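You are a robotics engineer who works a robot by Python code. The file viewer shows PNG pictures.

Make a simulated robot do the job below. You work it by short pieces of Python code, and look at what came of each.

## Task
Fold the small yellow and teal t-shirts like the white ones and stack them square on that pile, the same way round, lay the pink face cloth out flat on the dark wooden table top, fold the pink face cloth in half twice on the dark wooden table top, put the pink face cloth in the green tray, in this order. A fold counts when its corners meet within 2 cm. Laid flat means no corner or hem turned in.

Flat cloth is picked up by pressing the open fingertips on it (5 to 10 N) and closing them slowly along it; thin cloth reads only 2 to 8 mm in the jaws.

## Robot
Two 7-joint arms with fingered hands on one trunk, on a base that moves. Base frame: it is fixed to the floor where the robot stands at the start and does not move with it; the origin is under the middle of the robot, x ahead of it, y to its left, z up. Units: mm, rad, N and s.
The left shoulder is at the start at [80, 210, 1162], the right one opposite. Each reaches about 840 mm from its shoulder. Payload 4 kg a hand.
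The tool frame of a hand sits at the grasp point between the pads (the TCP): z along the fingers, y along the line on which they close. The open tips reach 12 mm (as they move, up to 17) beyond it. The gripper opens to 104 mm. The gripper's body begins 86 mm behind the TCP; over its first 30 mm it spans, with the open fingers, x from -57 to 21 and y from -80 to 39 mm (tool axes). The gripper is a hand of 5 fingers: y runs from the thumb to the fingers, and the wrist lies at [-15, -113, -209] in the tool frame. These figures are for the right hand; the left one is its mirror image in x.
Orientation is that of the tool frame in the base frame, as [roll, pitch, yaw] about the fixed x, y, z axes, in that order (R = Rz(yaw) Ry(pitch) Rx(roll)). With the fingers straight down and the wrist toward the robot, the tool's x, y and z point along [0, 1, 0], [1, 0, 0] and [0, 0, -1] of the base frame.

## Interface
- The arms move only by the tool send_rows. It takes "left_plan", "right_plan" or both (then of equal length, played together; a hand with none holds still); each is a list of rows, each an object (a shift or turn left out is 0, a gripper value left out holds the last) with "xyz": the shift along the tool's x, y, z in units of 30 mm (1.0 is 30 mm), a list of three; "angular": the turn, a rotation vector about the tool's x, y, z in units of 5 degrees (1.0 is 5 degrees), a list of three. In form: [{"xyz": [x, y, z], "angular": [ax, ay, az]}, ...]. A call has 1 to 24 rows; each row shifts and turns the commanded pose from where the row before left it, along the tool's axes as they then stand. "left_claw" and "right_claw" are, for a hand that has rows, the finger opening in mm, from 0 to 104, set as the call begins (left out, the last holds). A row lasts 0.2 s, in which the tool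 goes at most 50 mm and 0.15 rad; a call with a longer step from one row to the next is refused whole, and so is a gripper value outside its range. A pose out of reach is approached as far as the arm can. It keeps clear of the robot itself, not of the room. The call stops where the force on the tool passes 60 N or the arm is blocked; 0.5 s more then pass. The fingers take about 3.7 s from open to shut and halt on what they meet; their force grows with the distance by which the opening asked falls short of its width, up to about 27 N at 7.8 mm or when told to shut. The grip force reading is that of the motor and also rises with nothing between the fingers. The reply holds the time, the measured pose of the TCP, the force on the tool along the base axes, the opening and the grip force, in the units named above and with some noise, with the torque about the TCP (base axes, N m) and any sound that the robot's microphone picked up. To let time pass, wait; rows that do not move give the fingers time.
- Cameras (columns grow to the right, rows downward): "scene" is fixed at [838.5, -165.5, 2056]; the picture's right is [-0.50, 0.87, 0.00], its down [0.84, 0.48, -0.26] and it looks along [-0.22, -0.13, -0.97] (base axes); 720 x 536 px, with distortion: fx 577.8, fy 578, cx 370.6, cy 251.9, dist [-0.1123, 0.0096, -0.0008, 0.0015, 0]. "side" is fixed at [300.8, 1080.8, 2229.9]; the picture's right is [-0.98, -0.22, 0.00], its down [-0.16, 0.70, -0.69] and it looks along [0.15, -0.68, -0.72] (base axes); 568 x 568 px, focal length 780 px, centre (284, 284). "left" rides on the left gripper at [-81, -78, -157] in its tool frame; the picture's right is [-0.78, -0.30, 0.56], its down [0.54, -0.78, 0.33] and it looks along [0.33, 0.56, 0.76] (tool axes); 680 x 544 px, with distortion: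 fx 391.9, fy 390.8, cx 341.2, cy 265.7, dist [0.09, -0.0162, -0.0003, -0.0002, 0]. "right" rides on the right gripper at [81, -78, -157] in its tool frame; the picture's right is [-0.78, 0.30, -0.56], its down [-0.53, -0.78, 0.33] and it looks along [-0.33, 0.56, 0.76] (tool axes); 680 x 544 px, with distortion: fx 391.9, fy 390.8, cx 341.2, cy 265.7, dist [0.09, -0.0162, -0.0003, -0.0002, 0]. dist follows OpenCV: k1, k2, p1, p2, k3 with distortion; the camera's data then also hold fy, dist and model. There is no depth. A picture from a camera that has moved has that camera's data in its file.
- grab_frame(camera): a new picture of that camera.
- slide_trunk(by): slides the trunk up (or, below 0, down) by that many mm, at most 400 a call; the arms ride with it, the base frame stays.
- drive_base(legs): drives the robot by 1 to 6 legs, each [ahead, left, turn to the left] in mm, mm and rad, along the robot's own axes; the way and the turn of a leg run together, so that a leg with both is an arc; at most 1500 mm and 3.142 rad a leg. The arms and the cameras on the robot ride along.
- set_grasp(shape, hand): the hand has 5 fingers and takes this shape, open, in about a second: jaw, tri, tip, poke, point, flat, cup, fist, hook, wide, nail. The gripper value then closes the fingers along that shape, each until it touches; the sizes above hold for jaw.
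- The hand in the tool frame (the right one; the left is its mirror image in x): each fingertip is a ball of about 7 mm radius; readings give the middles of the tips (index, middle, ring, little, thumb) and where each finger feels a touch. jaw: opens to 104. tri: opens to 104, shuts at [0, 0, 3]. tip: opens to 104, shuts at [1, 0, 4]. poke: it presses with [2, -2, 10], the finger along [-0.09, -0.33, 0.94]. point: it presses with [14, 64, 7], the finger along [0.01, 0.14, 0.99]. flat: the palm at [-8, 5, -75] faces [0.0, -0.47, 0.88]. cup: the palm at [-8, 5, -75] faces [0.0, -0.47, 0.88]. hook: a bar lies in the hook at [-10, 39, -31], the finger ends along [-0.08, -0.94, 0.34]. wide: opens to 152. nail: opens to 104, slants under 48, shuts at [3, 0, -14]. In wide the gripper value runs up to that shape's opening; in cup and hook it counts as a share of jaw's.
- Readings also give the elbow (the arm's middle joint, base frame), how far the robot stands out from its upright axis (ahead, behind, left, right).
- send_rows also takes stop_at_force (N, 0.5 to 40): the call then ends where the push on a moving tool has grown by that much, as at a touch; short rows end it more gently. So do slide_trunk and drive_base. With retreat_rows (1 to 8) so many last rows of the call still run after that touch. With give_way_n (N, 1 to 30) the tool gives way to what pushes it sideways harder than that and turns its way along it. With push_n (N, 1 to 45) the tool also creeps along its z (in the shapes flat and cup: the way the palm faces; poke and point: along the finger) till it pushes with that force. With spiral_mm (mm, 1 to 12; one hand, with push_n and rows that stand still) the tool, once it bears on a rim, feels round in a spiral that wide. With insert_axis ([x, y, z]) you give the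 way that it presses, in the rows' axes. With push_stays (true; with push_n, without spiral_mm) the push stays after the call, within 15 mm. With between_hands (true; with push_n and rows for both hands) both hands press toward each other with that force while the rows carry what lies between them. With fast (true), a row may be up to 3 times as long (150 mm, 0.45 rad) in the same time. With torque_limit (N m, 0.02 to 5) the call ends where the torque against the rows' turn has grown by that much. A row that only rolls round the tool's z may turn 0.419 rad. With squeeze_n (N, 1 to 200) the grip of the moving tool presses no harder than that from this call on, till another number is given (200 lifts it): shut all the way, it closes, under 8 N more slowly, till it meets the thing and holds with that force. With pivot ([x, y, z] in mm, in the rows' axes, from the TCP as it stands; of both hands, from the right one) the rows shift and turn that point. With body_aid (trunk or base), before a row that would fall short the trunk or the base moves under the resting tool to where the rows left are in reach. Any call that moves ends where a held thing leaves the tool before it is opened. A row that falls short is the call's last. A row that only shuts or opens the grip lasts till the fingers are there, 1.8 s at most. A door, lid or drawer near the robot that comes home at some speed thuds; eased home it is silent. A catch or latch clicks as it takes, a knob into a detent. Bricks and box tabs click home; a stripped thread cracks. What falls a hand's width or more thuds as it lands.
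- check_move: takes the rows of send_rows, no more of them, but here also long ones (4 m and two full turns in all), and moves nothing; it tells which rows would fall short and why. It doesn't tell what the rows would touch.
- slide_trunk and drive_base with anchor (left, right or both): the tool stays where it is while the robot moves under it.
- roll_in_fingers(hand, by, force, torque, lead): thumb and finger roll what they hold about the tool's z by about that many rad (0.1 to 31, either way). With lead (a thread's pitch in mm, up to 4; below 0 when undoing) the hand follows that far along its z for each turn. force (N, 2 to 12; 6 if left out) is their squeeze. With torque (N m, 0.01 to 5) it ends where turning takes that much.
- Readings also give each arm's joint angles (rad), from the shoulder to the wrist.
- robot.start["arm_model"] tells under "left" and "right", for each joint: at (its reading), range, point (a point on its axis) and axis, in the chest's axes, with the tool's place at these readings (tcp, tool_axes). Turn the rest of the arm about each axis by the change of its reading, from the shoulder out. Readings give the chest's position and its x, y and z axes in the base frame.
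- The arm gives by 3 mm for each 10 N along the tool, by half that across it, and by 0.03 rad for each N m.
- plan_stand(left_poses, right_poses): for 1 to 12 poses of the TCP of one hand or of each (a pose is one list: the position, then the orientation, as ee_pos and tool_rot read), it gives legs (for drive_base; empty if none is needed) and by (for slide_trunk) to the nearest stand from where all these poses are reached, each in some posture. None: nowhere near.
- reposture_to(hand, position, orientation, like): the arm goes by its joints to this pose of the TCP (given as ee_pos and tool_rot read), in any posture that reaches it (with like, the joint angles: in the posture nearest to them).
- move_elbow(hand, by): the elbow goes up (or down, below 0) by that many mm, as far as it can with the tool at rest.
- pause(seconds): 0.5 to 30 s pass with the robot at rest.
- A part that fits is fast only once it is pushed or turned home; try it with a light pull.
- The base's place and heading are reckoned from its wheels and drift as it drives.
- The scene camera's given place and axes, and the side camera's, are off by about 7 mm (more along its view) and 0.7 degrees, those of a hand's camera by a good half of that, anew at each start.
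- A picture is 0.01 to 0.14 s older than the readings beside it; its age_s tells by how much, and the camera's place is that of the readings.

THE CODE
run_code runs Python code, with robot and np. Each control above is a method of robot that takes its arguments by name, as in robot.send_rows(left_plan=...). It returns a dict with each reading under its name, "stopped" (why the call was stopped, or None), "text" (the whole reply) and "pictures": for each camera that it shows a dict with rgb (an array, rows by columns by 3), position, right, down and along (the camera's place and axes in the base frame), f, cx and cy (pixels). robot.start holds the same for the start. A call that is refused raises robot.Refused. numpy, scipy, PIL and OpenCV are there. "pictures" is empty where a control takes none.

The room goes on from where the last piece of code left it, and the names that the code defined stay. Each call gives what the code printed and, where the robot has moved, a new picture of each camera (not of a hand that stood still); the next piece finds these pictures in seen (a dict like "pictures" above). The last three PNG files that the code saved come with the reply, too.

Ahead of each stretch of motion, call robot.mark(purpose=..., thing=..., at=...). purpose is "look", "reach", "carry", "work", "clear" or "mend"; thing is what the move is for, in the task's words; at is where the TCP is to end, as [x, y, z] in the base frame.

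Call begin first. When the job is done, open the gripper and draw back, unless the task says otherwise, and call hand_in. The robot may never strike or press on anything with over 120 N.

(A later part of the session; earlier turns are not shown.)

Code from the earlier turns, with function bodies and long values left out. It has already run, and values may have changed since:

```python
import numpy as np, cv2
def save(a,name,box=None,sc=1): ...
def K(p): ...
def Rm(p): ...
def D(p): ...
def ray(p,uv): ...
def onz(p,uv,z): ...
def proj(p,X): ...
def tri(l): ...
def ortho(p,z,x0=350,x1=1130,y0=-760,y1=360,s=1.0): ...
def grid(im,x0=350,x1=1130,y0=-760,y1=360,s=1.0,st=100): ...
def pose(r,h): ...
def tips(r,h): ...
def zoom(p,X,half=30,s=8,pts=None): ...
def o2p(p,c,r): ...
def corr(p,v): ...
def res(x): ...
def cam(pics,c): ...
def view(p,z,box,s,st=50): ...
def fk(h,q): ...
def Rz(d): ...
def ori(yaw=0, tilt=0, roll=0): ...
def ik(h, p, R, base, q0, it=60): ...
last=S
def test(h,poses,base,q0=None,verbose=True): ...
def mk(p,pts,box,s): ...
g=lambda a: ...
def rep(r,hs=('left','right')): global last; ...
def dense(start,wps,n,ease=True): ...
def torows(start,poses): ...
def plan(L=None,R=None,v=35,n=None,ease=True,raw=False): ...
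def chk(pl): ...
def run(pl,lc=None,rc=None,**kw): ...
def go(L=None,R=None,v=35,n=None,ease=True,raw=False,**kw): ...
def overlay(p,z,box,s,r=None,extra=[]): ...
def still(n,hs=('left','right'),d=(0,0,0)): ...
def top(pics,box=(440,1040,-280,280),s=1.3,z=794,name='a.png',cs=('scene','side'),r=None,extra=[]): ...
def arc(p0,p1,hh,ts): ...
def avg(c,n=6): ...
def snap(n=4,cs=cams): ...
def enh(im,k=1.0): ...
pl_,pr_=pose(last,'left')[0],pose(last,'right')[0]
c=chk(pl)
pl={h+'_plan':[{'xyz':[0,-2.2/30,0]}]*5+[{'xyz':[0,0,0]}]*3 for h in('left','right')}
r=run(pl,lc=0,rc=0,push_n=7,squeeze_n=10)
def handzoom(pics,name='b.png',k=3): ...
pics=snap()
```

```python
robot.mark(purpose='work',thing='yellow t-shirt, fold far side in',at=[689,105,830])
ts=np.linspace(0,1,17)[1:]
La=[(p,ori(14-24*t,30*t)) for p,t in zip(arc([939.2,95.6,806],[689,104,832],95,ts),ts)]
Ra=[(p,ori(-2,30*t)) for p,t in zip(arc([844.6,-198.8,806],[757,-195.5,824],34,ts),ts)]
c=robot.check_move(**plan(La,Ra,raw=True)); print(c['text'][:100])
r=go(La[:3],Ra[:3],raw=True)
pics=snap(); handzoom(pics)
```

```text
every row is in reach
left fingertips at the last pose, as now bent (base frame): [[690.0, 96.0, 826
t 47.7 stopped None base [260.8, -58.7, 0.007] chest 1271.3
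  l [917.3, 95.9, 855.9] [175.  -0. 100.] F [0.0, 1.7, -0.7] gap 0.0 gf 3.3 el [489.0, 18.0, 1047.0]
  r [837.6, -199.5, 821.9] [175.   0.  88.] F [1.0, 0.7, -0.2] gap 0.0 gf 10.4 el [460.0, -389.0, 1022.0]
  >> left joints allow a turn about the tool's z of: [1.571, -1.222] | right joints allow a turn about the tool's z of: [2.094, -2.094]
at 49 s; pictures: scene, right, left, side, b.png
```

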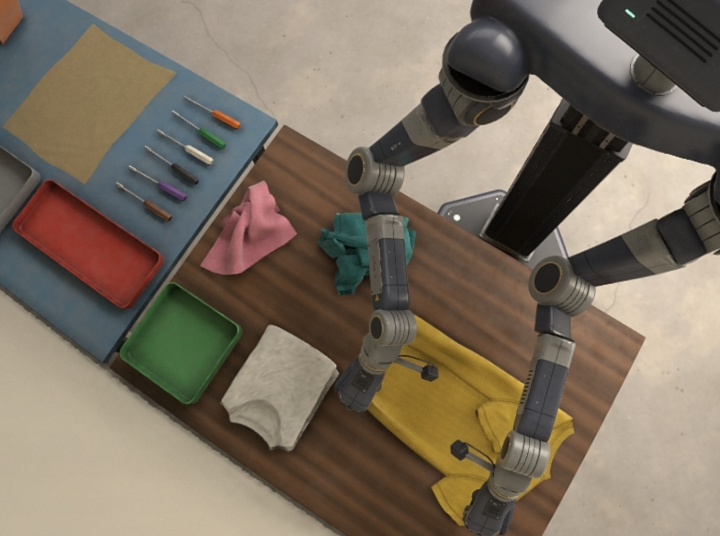

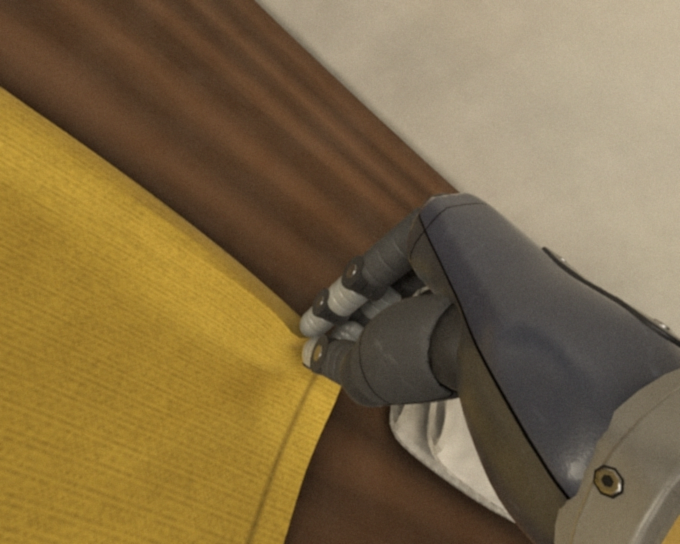

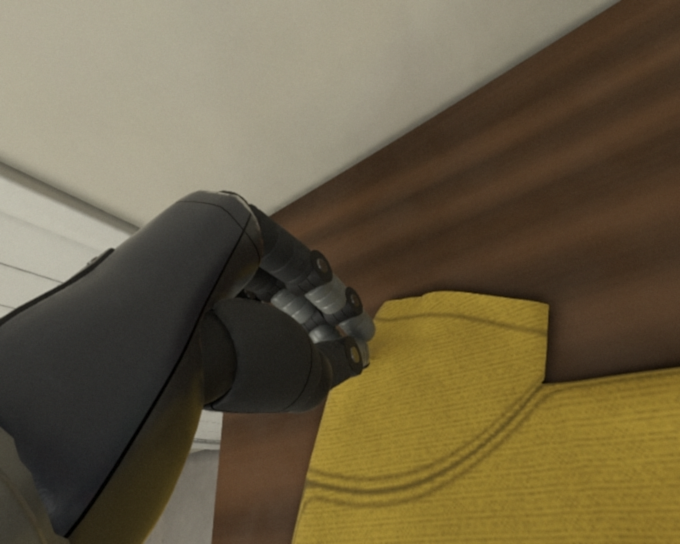

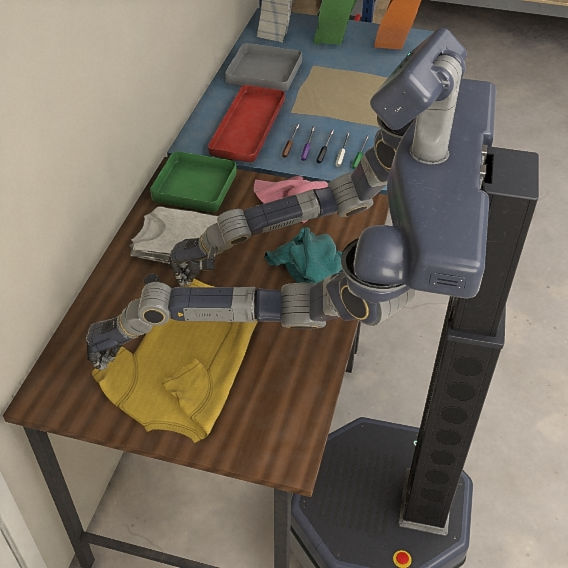

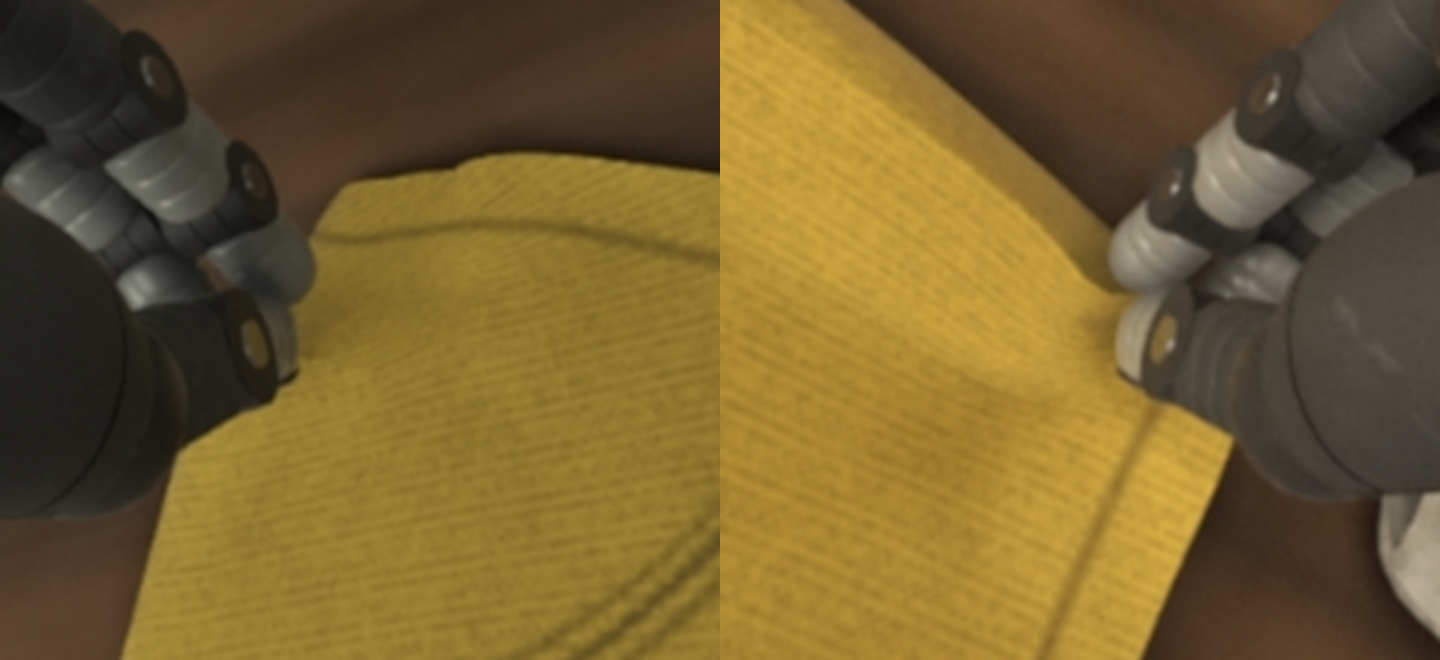

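```python
top(pics,(840,1020,-10,210),2.6,z=798,cs=('scene','side','left'))
```

```text
at 49 s; pictures: a.png
```

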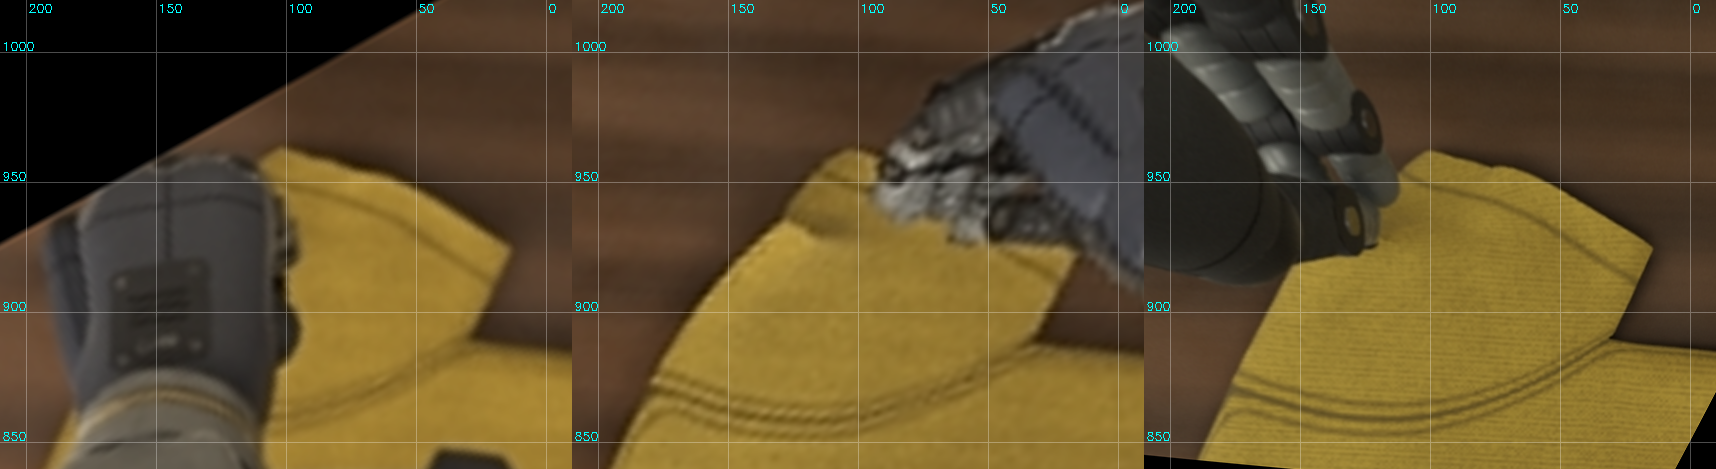

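```python
robot.mark(purpose='mend',thing='yellow t-shirt, far sleeve, pinch again',at=[932,99,803])
go(L=[([932,99,835],ori(8,1)),([932,99,811],ori(8,1))],n=6,lc=31)
r=run(still(5,['left']),push_n=7)
pl={'left_plan':[{'xyz':[0,-2.0/30,0]}]*5+[{'xyz':[0,0,0]}]*4}
r=run(pl,lc=0,push_n=7,squeeze_n=12)
print(r['left_fingertips'],r['right_fingertips'])
pics=snap(); handzoom(pics)
```

```text
t 50.2 stopped None base [260.9, -58.7, 0.007] chest 1271.3
  l [931.7, 99.2, 811.3] [179.   0.  98.] F [-0.6, 0.8, 1.0] gap 30.9 gf 0.1 el [517.0, 37.0, 1058.0]
  >> left joints allow a turn about the tool's z of: [1.047, -0.873]
t 51.4 stopped None base [260.9, -58.7, 0.007] chest 1271.4
  l [932.1, 98.9, 803.3] [179.   0.  98.] F [0.3, 1.5, 4.1] gap 31.2 gf 0.1 el [519.0, 40.0, 1057.0]
  >> left_mean force: [0.12, 1.07, 1.7] | right_mean force: [2.17, -0.37, -2.27] | left joints allow a turn about the tool's z of: [1.047, -0.873]
t 53.5 stopped None base [260.9, -58.7, 0.007] chest 1271.4
  l [923.7, 97.5, 804.1] [178.   0.  98.] F [0.4, 1.3, 6.7] gap 0.0 gf 12.4 el [510.0, 37.0, 1051.0]
  >> left_mean force: [0.39, 1.61, 7.04] | right_mean force: [0.51, 0.82, -1.47] | left joints allow a turn about the tool's z of: [1.222, -0.873]
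[[-5.6, 4.9, 5.5], [10.6, 3.1, 5.1], [28.1, -1.2, 0.0], [41.8, 1.7, -12.2], [-0.3, -8.2, 4.5]] [[6.5, 5.0, 5.0], [-11.7, 4.1, 4.1], [-27.9, 0.7, -0.4], [-43.9, 0.6, -12.3], [-0.9, -7.1, 4.4]]
at 54 s; pictures: scene, left, side, b.png
```

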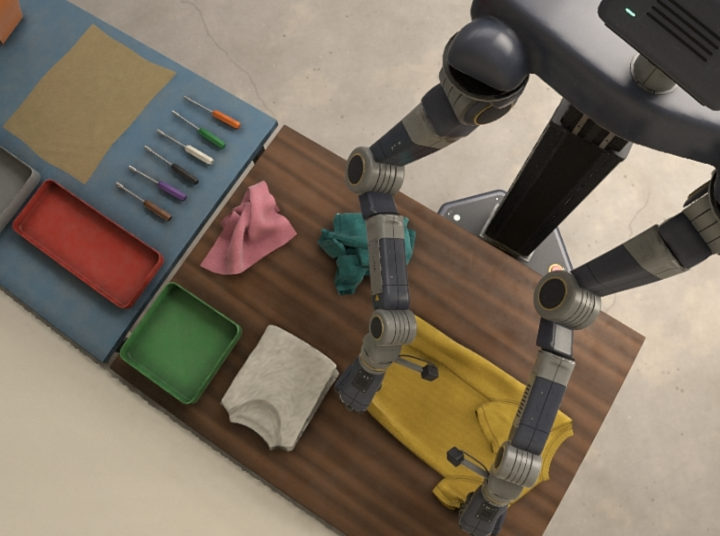

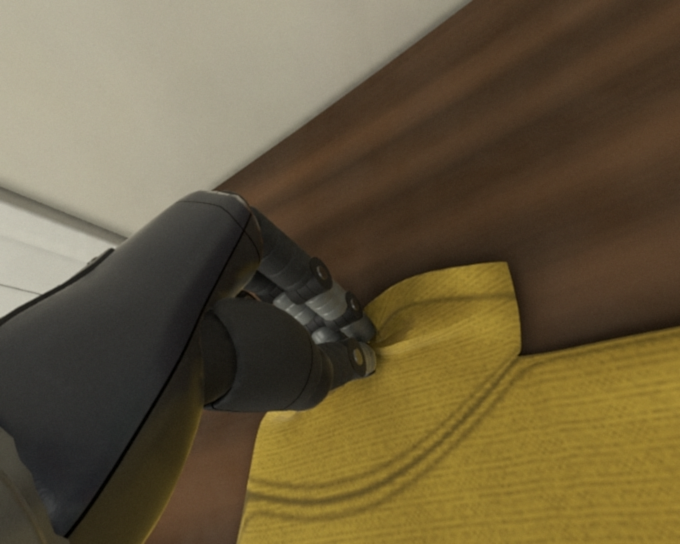

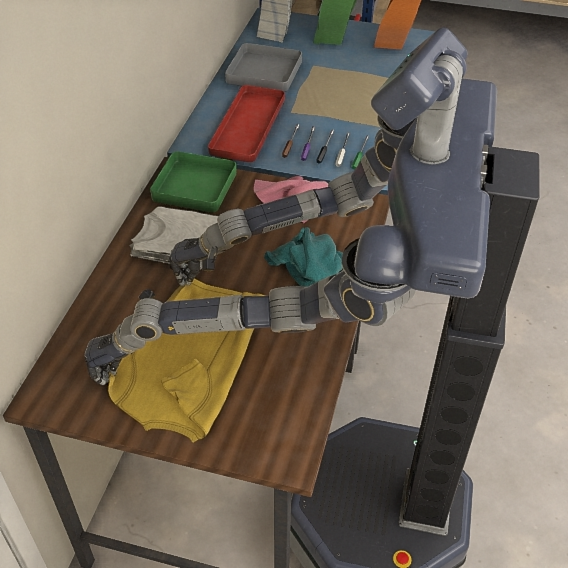

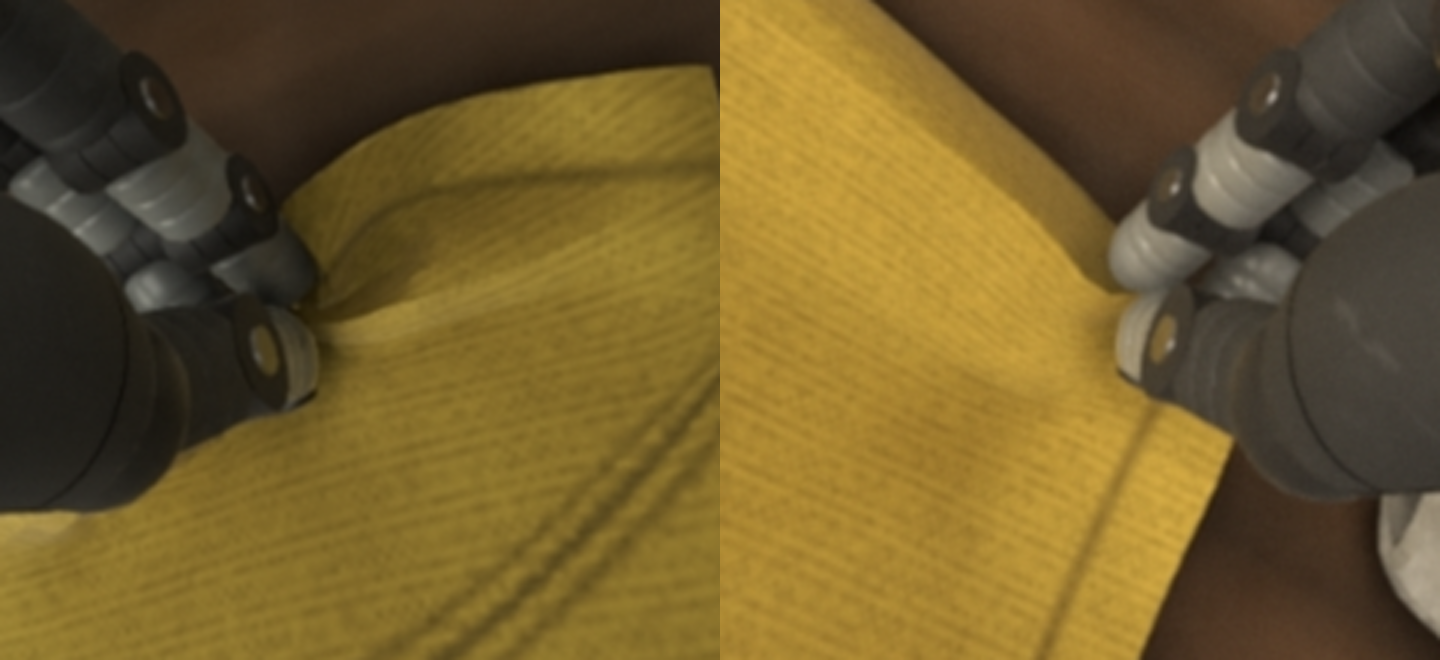

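```python
robot.mark(purpose='work',thing='yellow t-shirt, fold far side in',at=[703,105,832])
ts=np.linspace(0,1,15)[1:]
La=[(p,ori(8-16*t,30*t)) for p,t in zip(arc([923.7,97.5,807],[703,105,833],85,ts),ts)]
t2=3/16+ts*13/16
Ra=[(p,ori(-2,30*t)) for p,t in zip(arc([844.6,-198.8,806],[757,-195.5,824],34,t2),t2)]
r=go(La,Ra,raw=True)
pics=snap(); top(pics,r=r)
```

```text
t 56.9 stopped None base [260.9, -58.7, 0.007] chest 1271.5
  l [701.6, 105.4, 830.0] [150.   0.  82.] F [-0.3, 1.2, 0.2] gap 0.0 gf 12.5 el [225.0, 251.0, 1011.9]
  r [757.3, -195.4, 824.4] [150.   0.  88.] F [1.5, 0.6, -1.3] gap 0.0 gf 9.7 el [329.0, -398.0, 1000.0]
  >> left joints allow a turn about the tool's z of: [1.047, -2.793] | right joints allow a turn about the tool's z of: [1.92, -5.585]
at 58 s; pictures: scene, right, left, side, a.png
```

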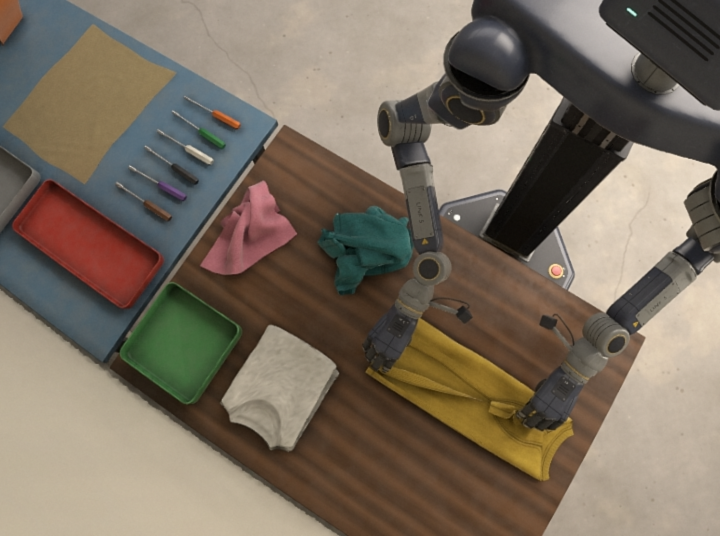

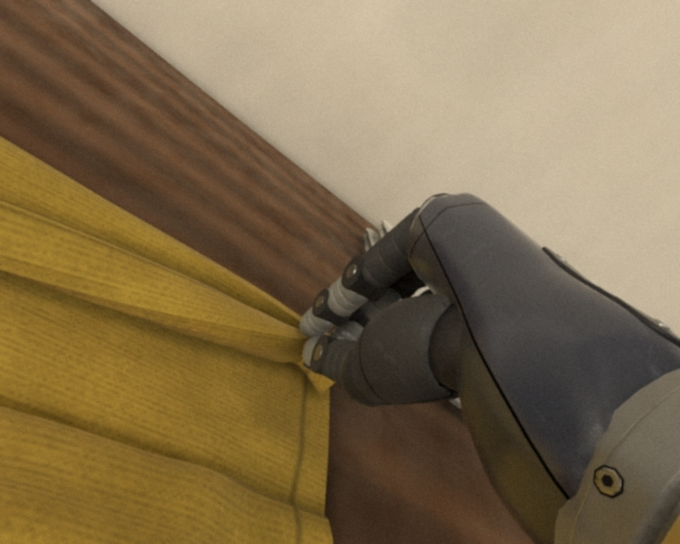

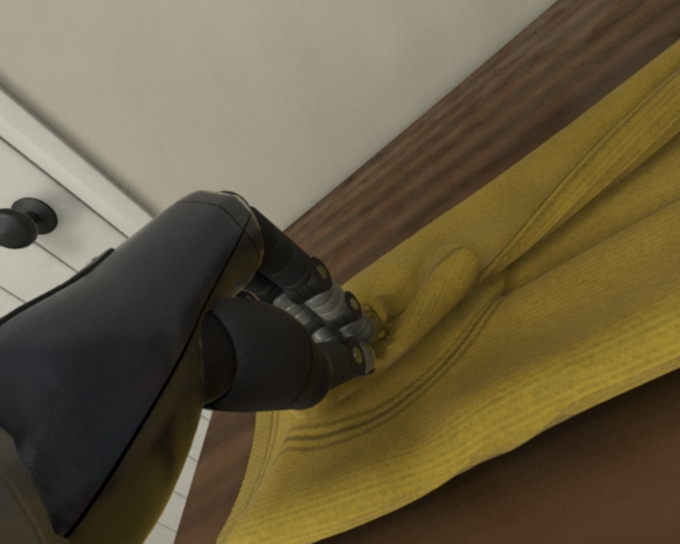

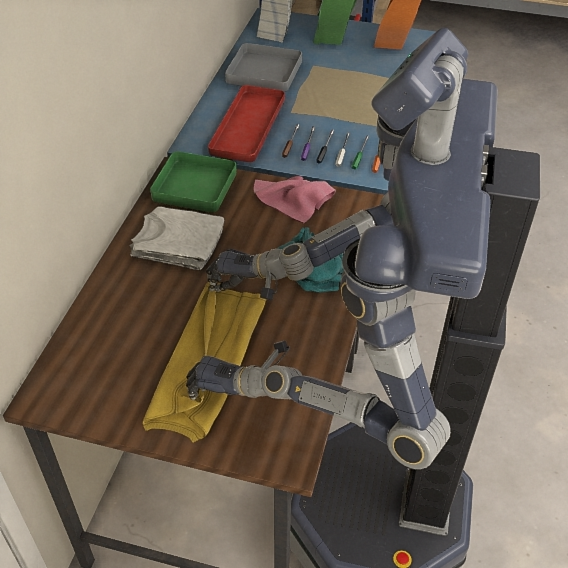

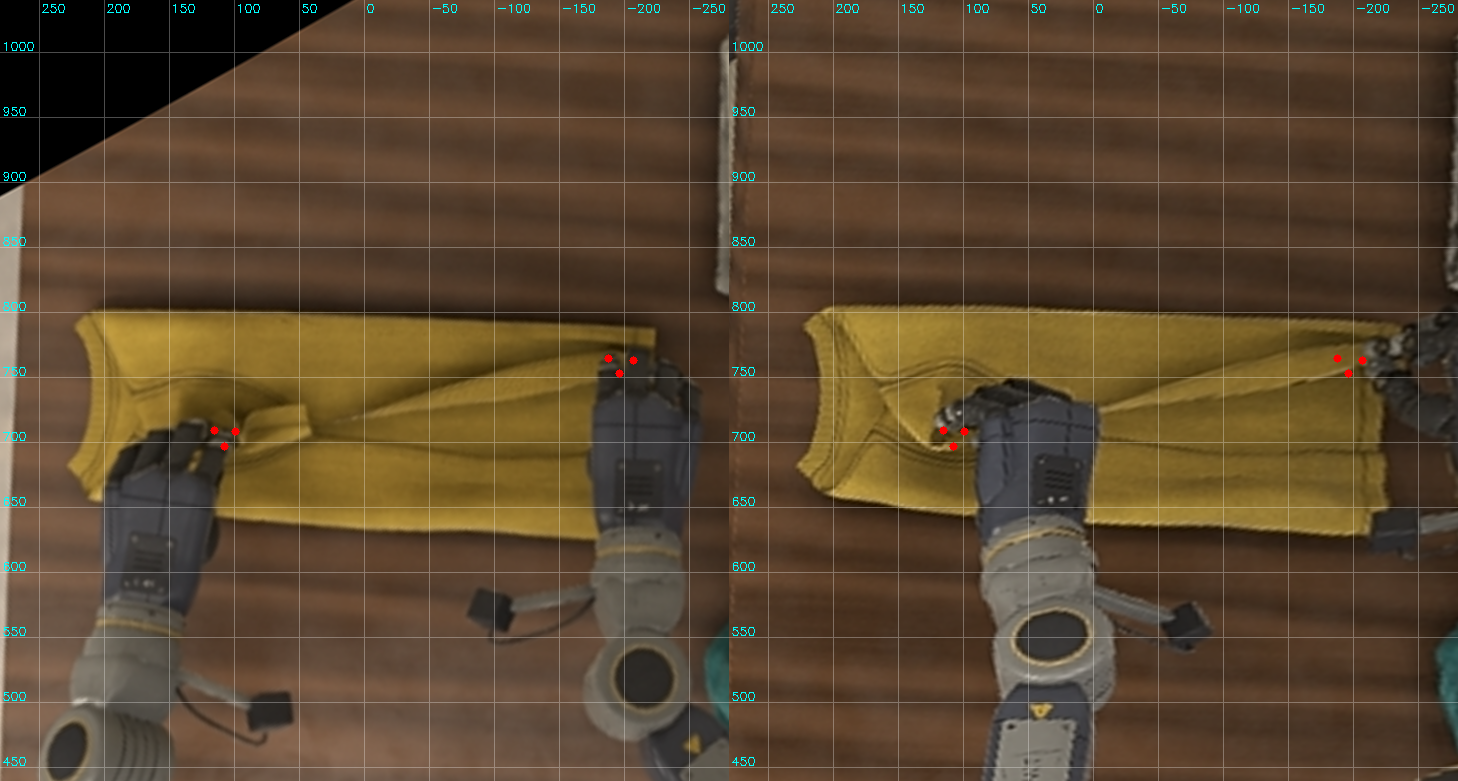

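```python
r=go(L=[([732,105,821],ori(-6,25))],R=[([771,-196,815],ori(-2,25))],n=5)
pics=snap(); top(pics,(580,880,-260,260),1.6,z=798,r=r)
```

```text
t 60.1 stopped None base [260.9, -58.7, 0.007] chest 1271.2
  l [731.6, 105.8, 820.9] [155.  -0.  84.] F [-1.3, 0.4, -0.3] gap 0.0 gf 12.1 el [265.0, 252.0, 998.0]
  r [771.3, -196.2, 814.2] [155.   0.  88.] F [0.0, 1.9, -0.4] gap 0.0 gf 10.0 el [348.0, -393.0, 998.0]
  >> left joints allow a turn about the tool's z of: [0.698, -4.887] | right joints allow a turn about the tool's z of: [1.571, -5.76]
at 60 s; pictures: scene, right, left, side, a.png
```

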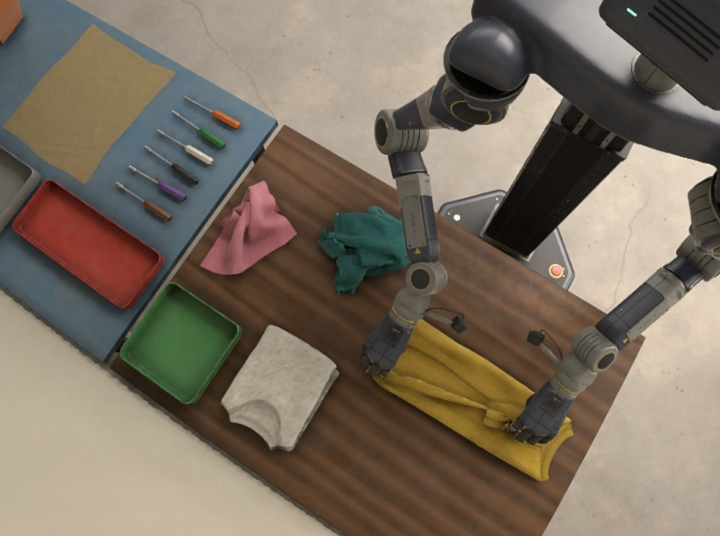

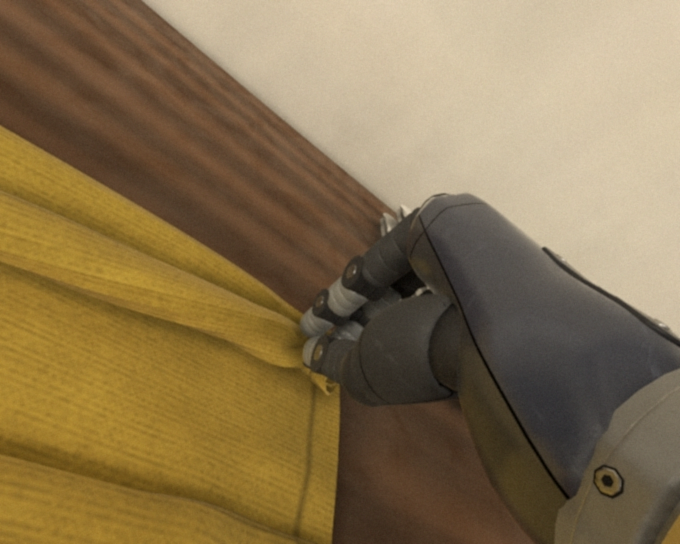

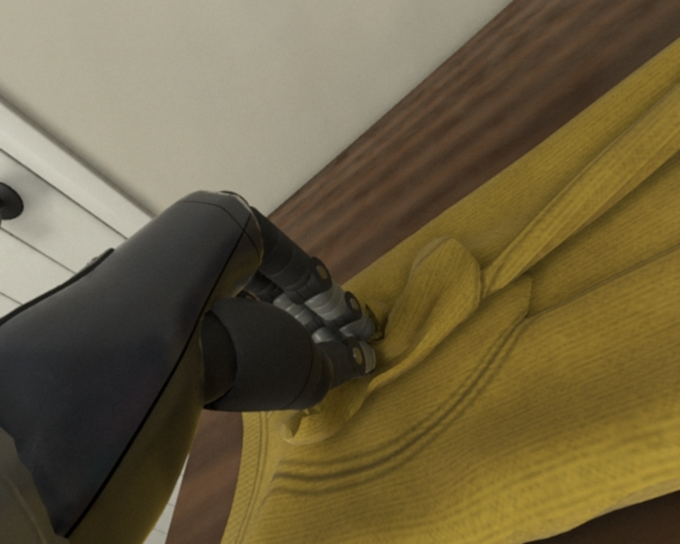

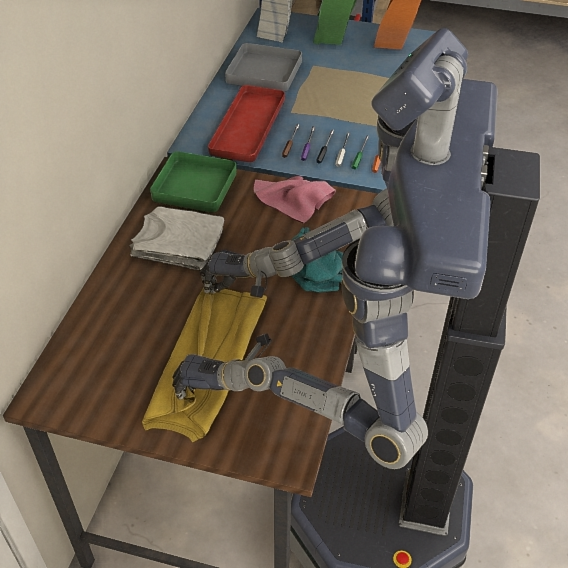

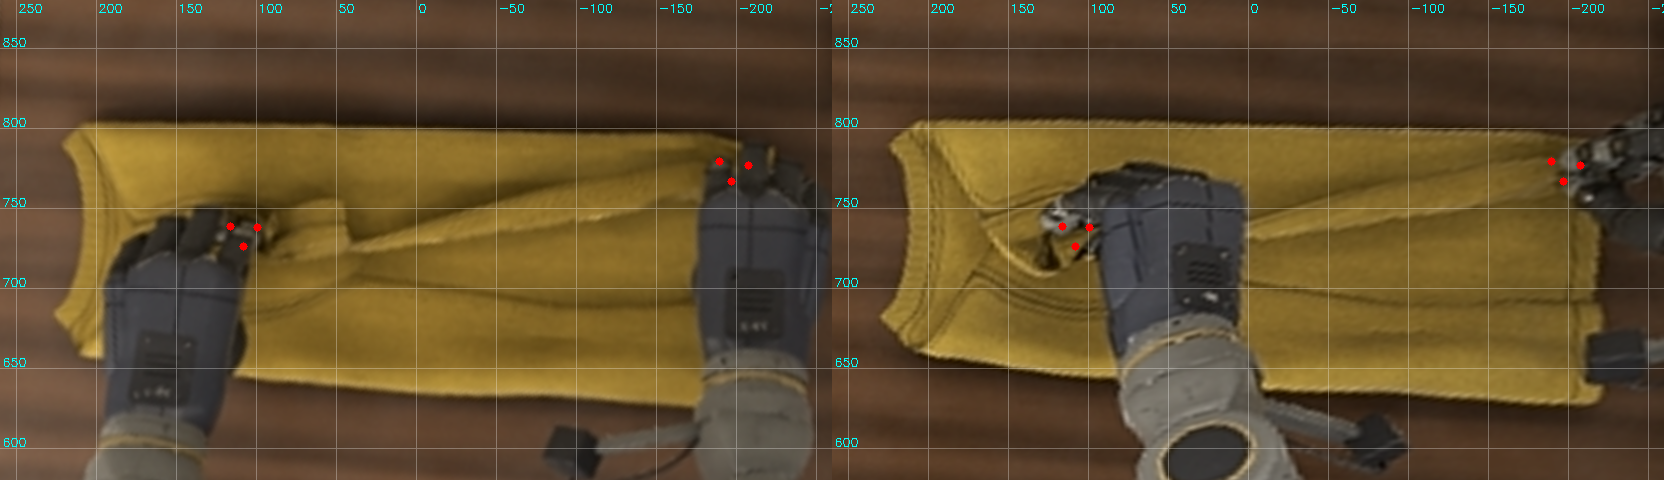

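```python
robot.mark(purpose='mend',thing='yellow t-shirt, far shoulder fold too narrow',at=[745,112,824])
r=go(L=[([765,106,862],ori(-2,20)),([815,106,880],ori(2,12)),([858,105,872],ori(5,8))],v=25)
pics=snap(); top(pics,(580,920,-260,260),1.5,z=798,r=r)
```

```text
t 62.2 stopped None base [260.9, -58.7, 0.007] chest 1271.5
  l [858.4, 105.1, 872.8] [172.   0.  95.] F [-0.7, 0.2, 0.2] gap 0.0 gf 12.1 el [429.0, 24.0, 1014.0]
  >> left joints allow a turn about the tool's z of: [2.269, -2.094]
at 62 s; pictures: scene, left, side, a.png
```

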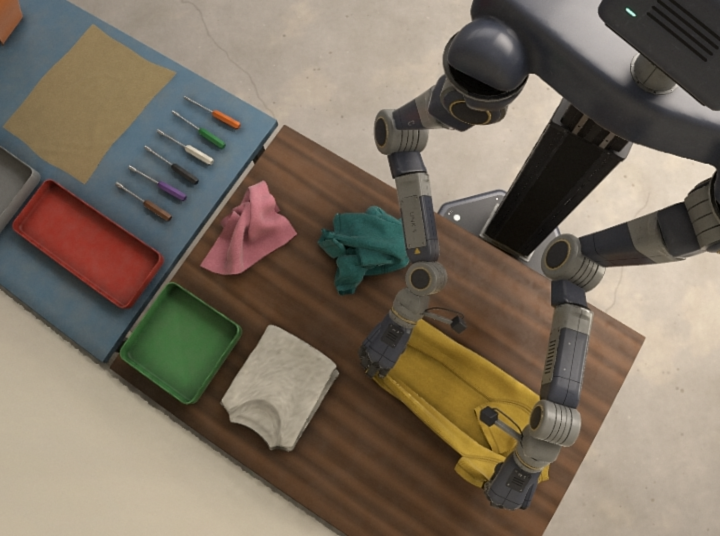

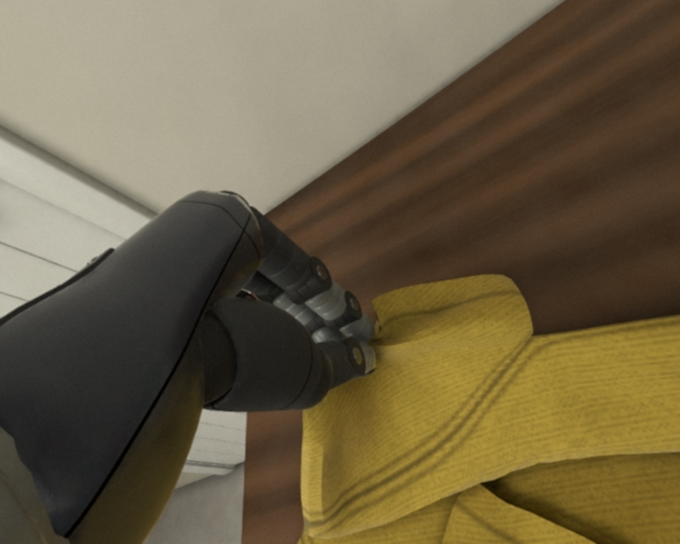

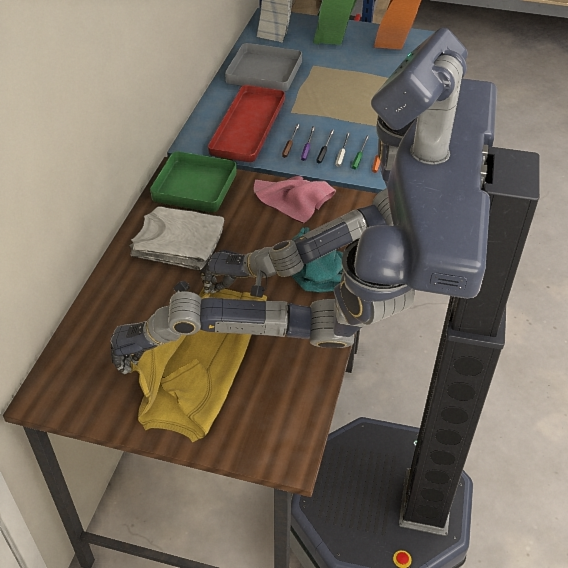

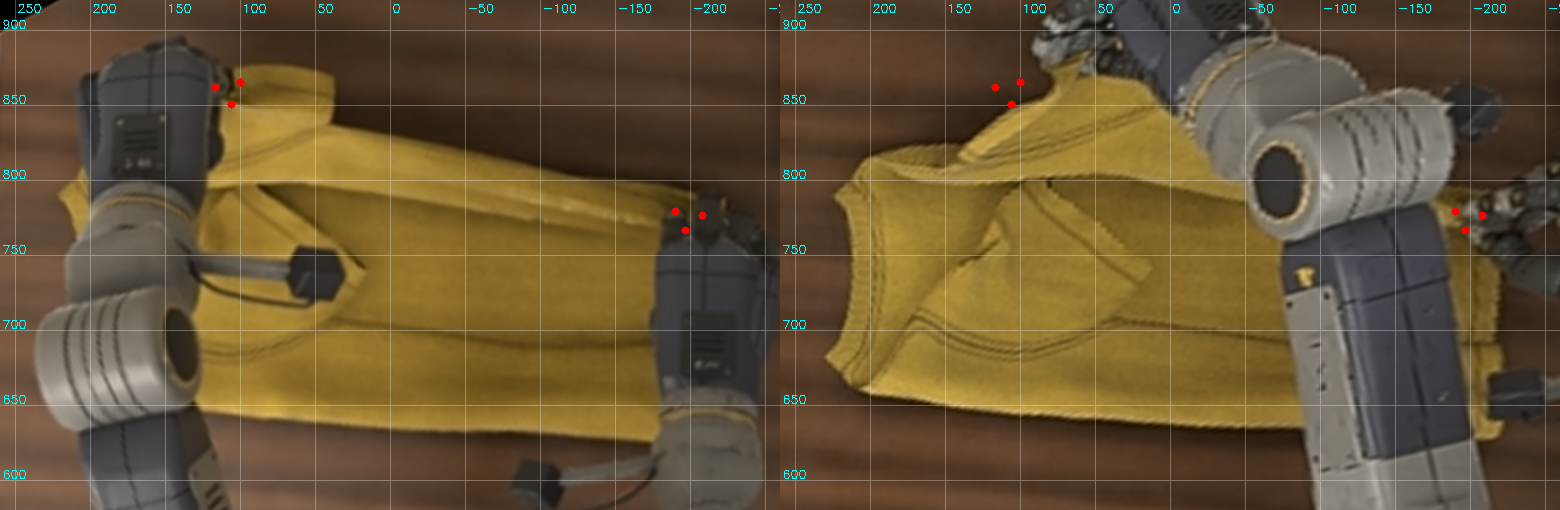

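```python
r=go(L=[([805,108,862],ori(0,15)),([770,111,842],ori(-4,25)),([745,113,824],ori(-6,30))],v=22)
pics=snap(); top(pics,(580,920,-260,260),1.5,z=798,r=r)
```

```text
t 64.2 stopped None base [260.9, -58.7, 0.007] chest 1271.5
  l [744.9, 112.8, 824.0] [150.   0.  84.] F [1.1, 1.3, 0.5] gap 0.0 gf 12.0 el [259.0, 235.0, 994.0]
  >> left joints allow a turn about the tool's z of: [0.873, -5.061]
at 64 s; pictures: scene, left, side, a.png
```

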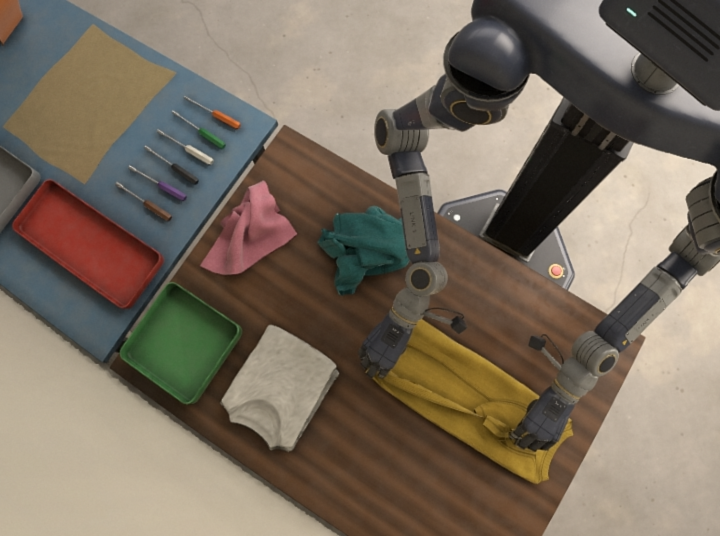

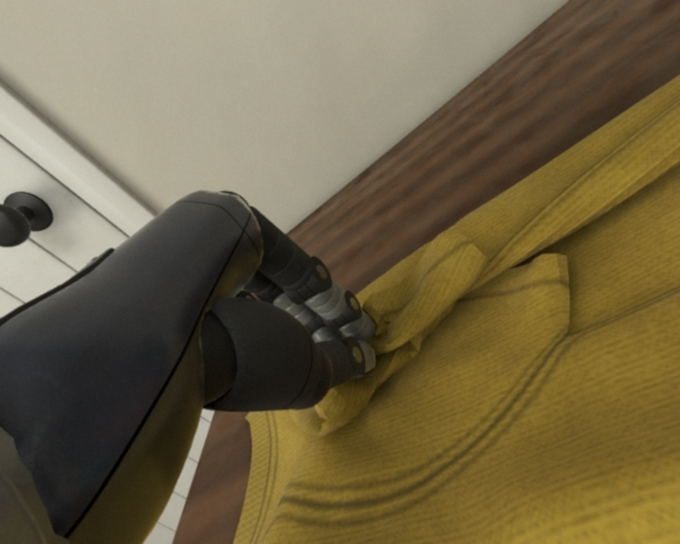

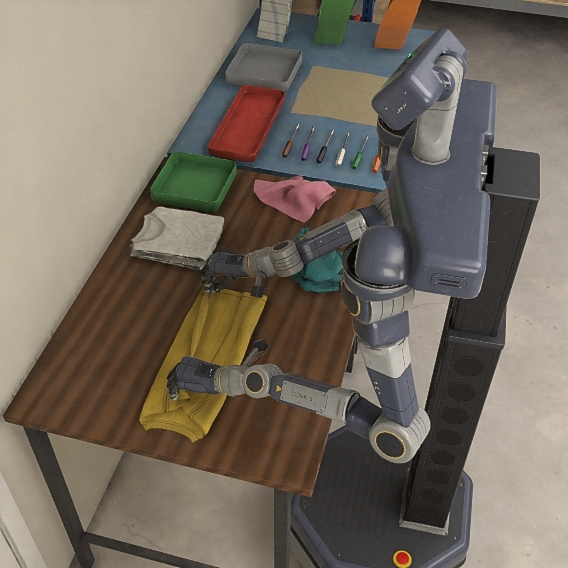

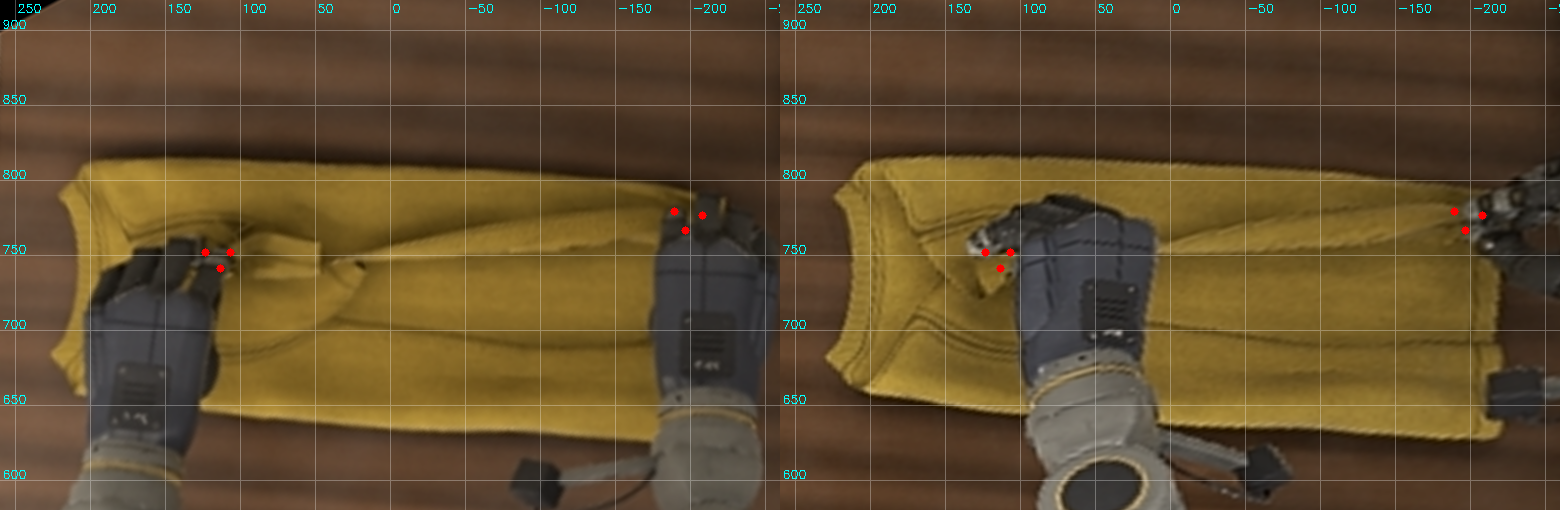

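```python
robot.mark(purpose='clear',thing='yellow t-shirt, far side',at=[690,110,825])
r=go(L=[([750,111,828],ori(-4,12)),([756,106,822],ori(-2,-10))],R=[([768,-196,820],ori(-2,10)),([762,-196,818],ori(-2,-10))],n=8,lc=40,rc=40,ease=False)
r=go(L=[([720,106,820],None),([680,106,824],None)],R=[([730,-195,817],None),([690,-194,820],None)],n=9,ease=False)
pics=snap(); top(pics,(580,920,-260,260),1.5,z=798,r=r)
```

```text
t 66.9 stopped None base [260.9, -58.7, 0.007] chest 1271.7
  l [755.3, 106.2, 821.8] [-170.    0.   88.] F [-0.2, 1.6, -0.7] gap 38.7 gf 0.0 el [395.0, 37.0, 999.0]
  r [762.2, -196.1, 818.2] [-170.    0.   88.] F [1.1, 1.7, -1.4] gap 39.9 gf 0.1 el [459.0, -406.0, 1032.0]
  >> left joints allow a turn about the tool's z of: [2.269, -2.443] | right joints allow a turn about the tool's z of: [2.094, -2.269]
t 69.2 stopped None base [260.8, -58.7, 0.007] chest 1271.6
  l [681.0, 106.1, 823.8] [-170.    0.   88.] F [1.2, 1.0, -0.5] gap 38.7 gf 0.1 el [320.0, 183.0, 973.0]
  r [690.2, -193.8, 819.6] [-170.    0.   88.] F [-0.2, 0.0, 0.1] gap 40.5 gf 0.0 el [396.0, -411.0, 1013.0]
  >> left joints allow a turn about the tool's z of: [0.524, -3.142] | right joints allow a turn about the tool's z of: [1.222, -3.491]
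at 70 s; pictures: scene, right, left, side, a.png
```

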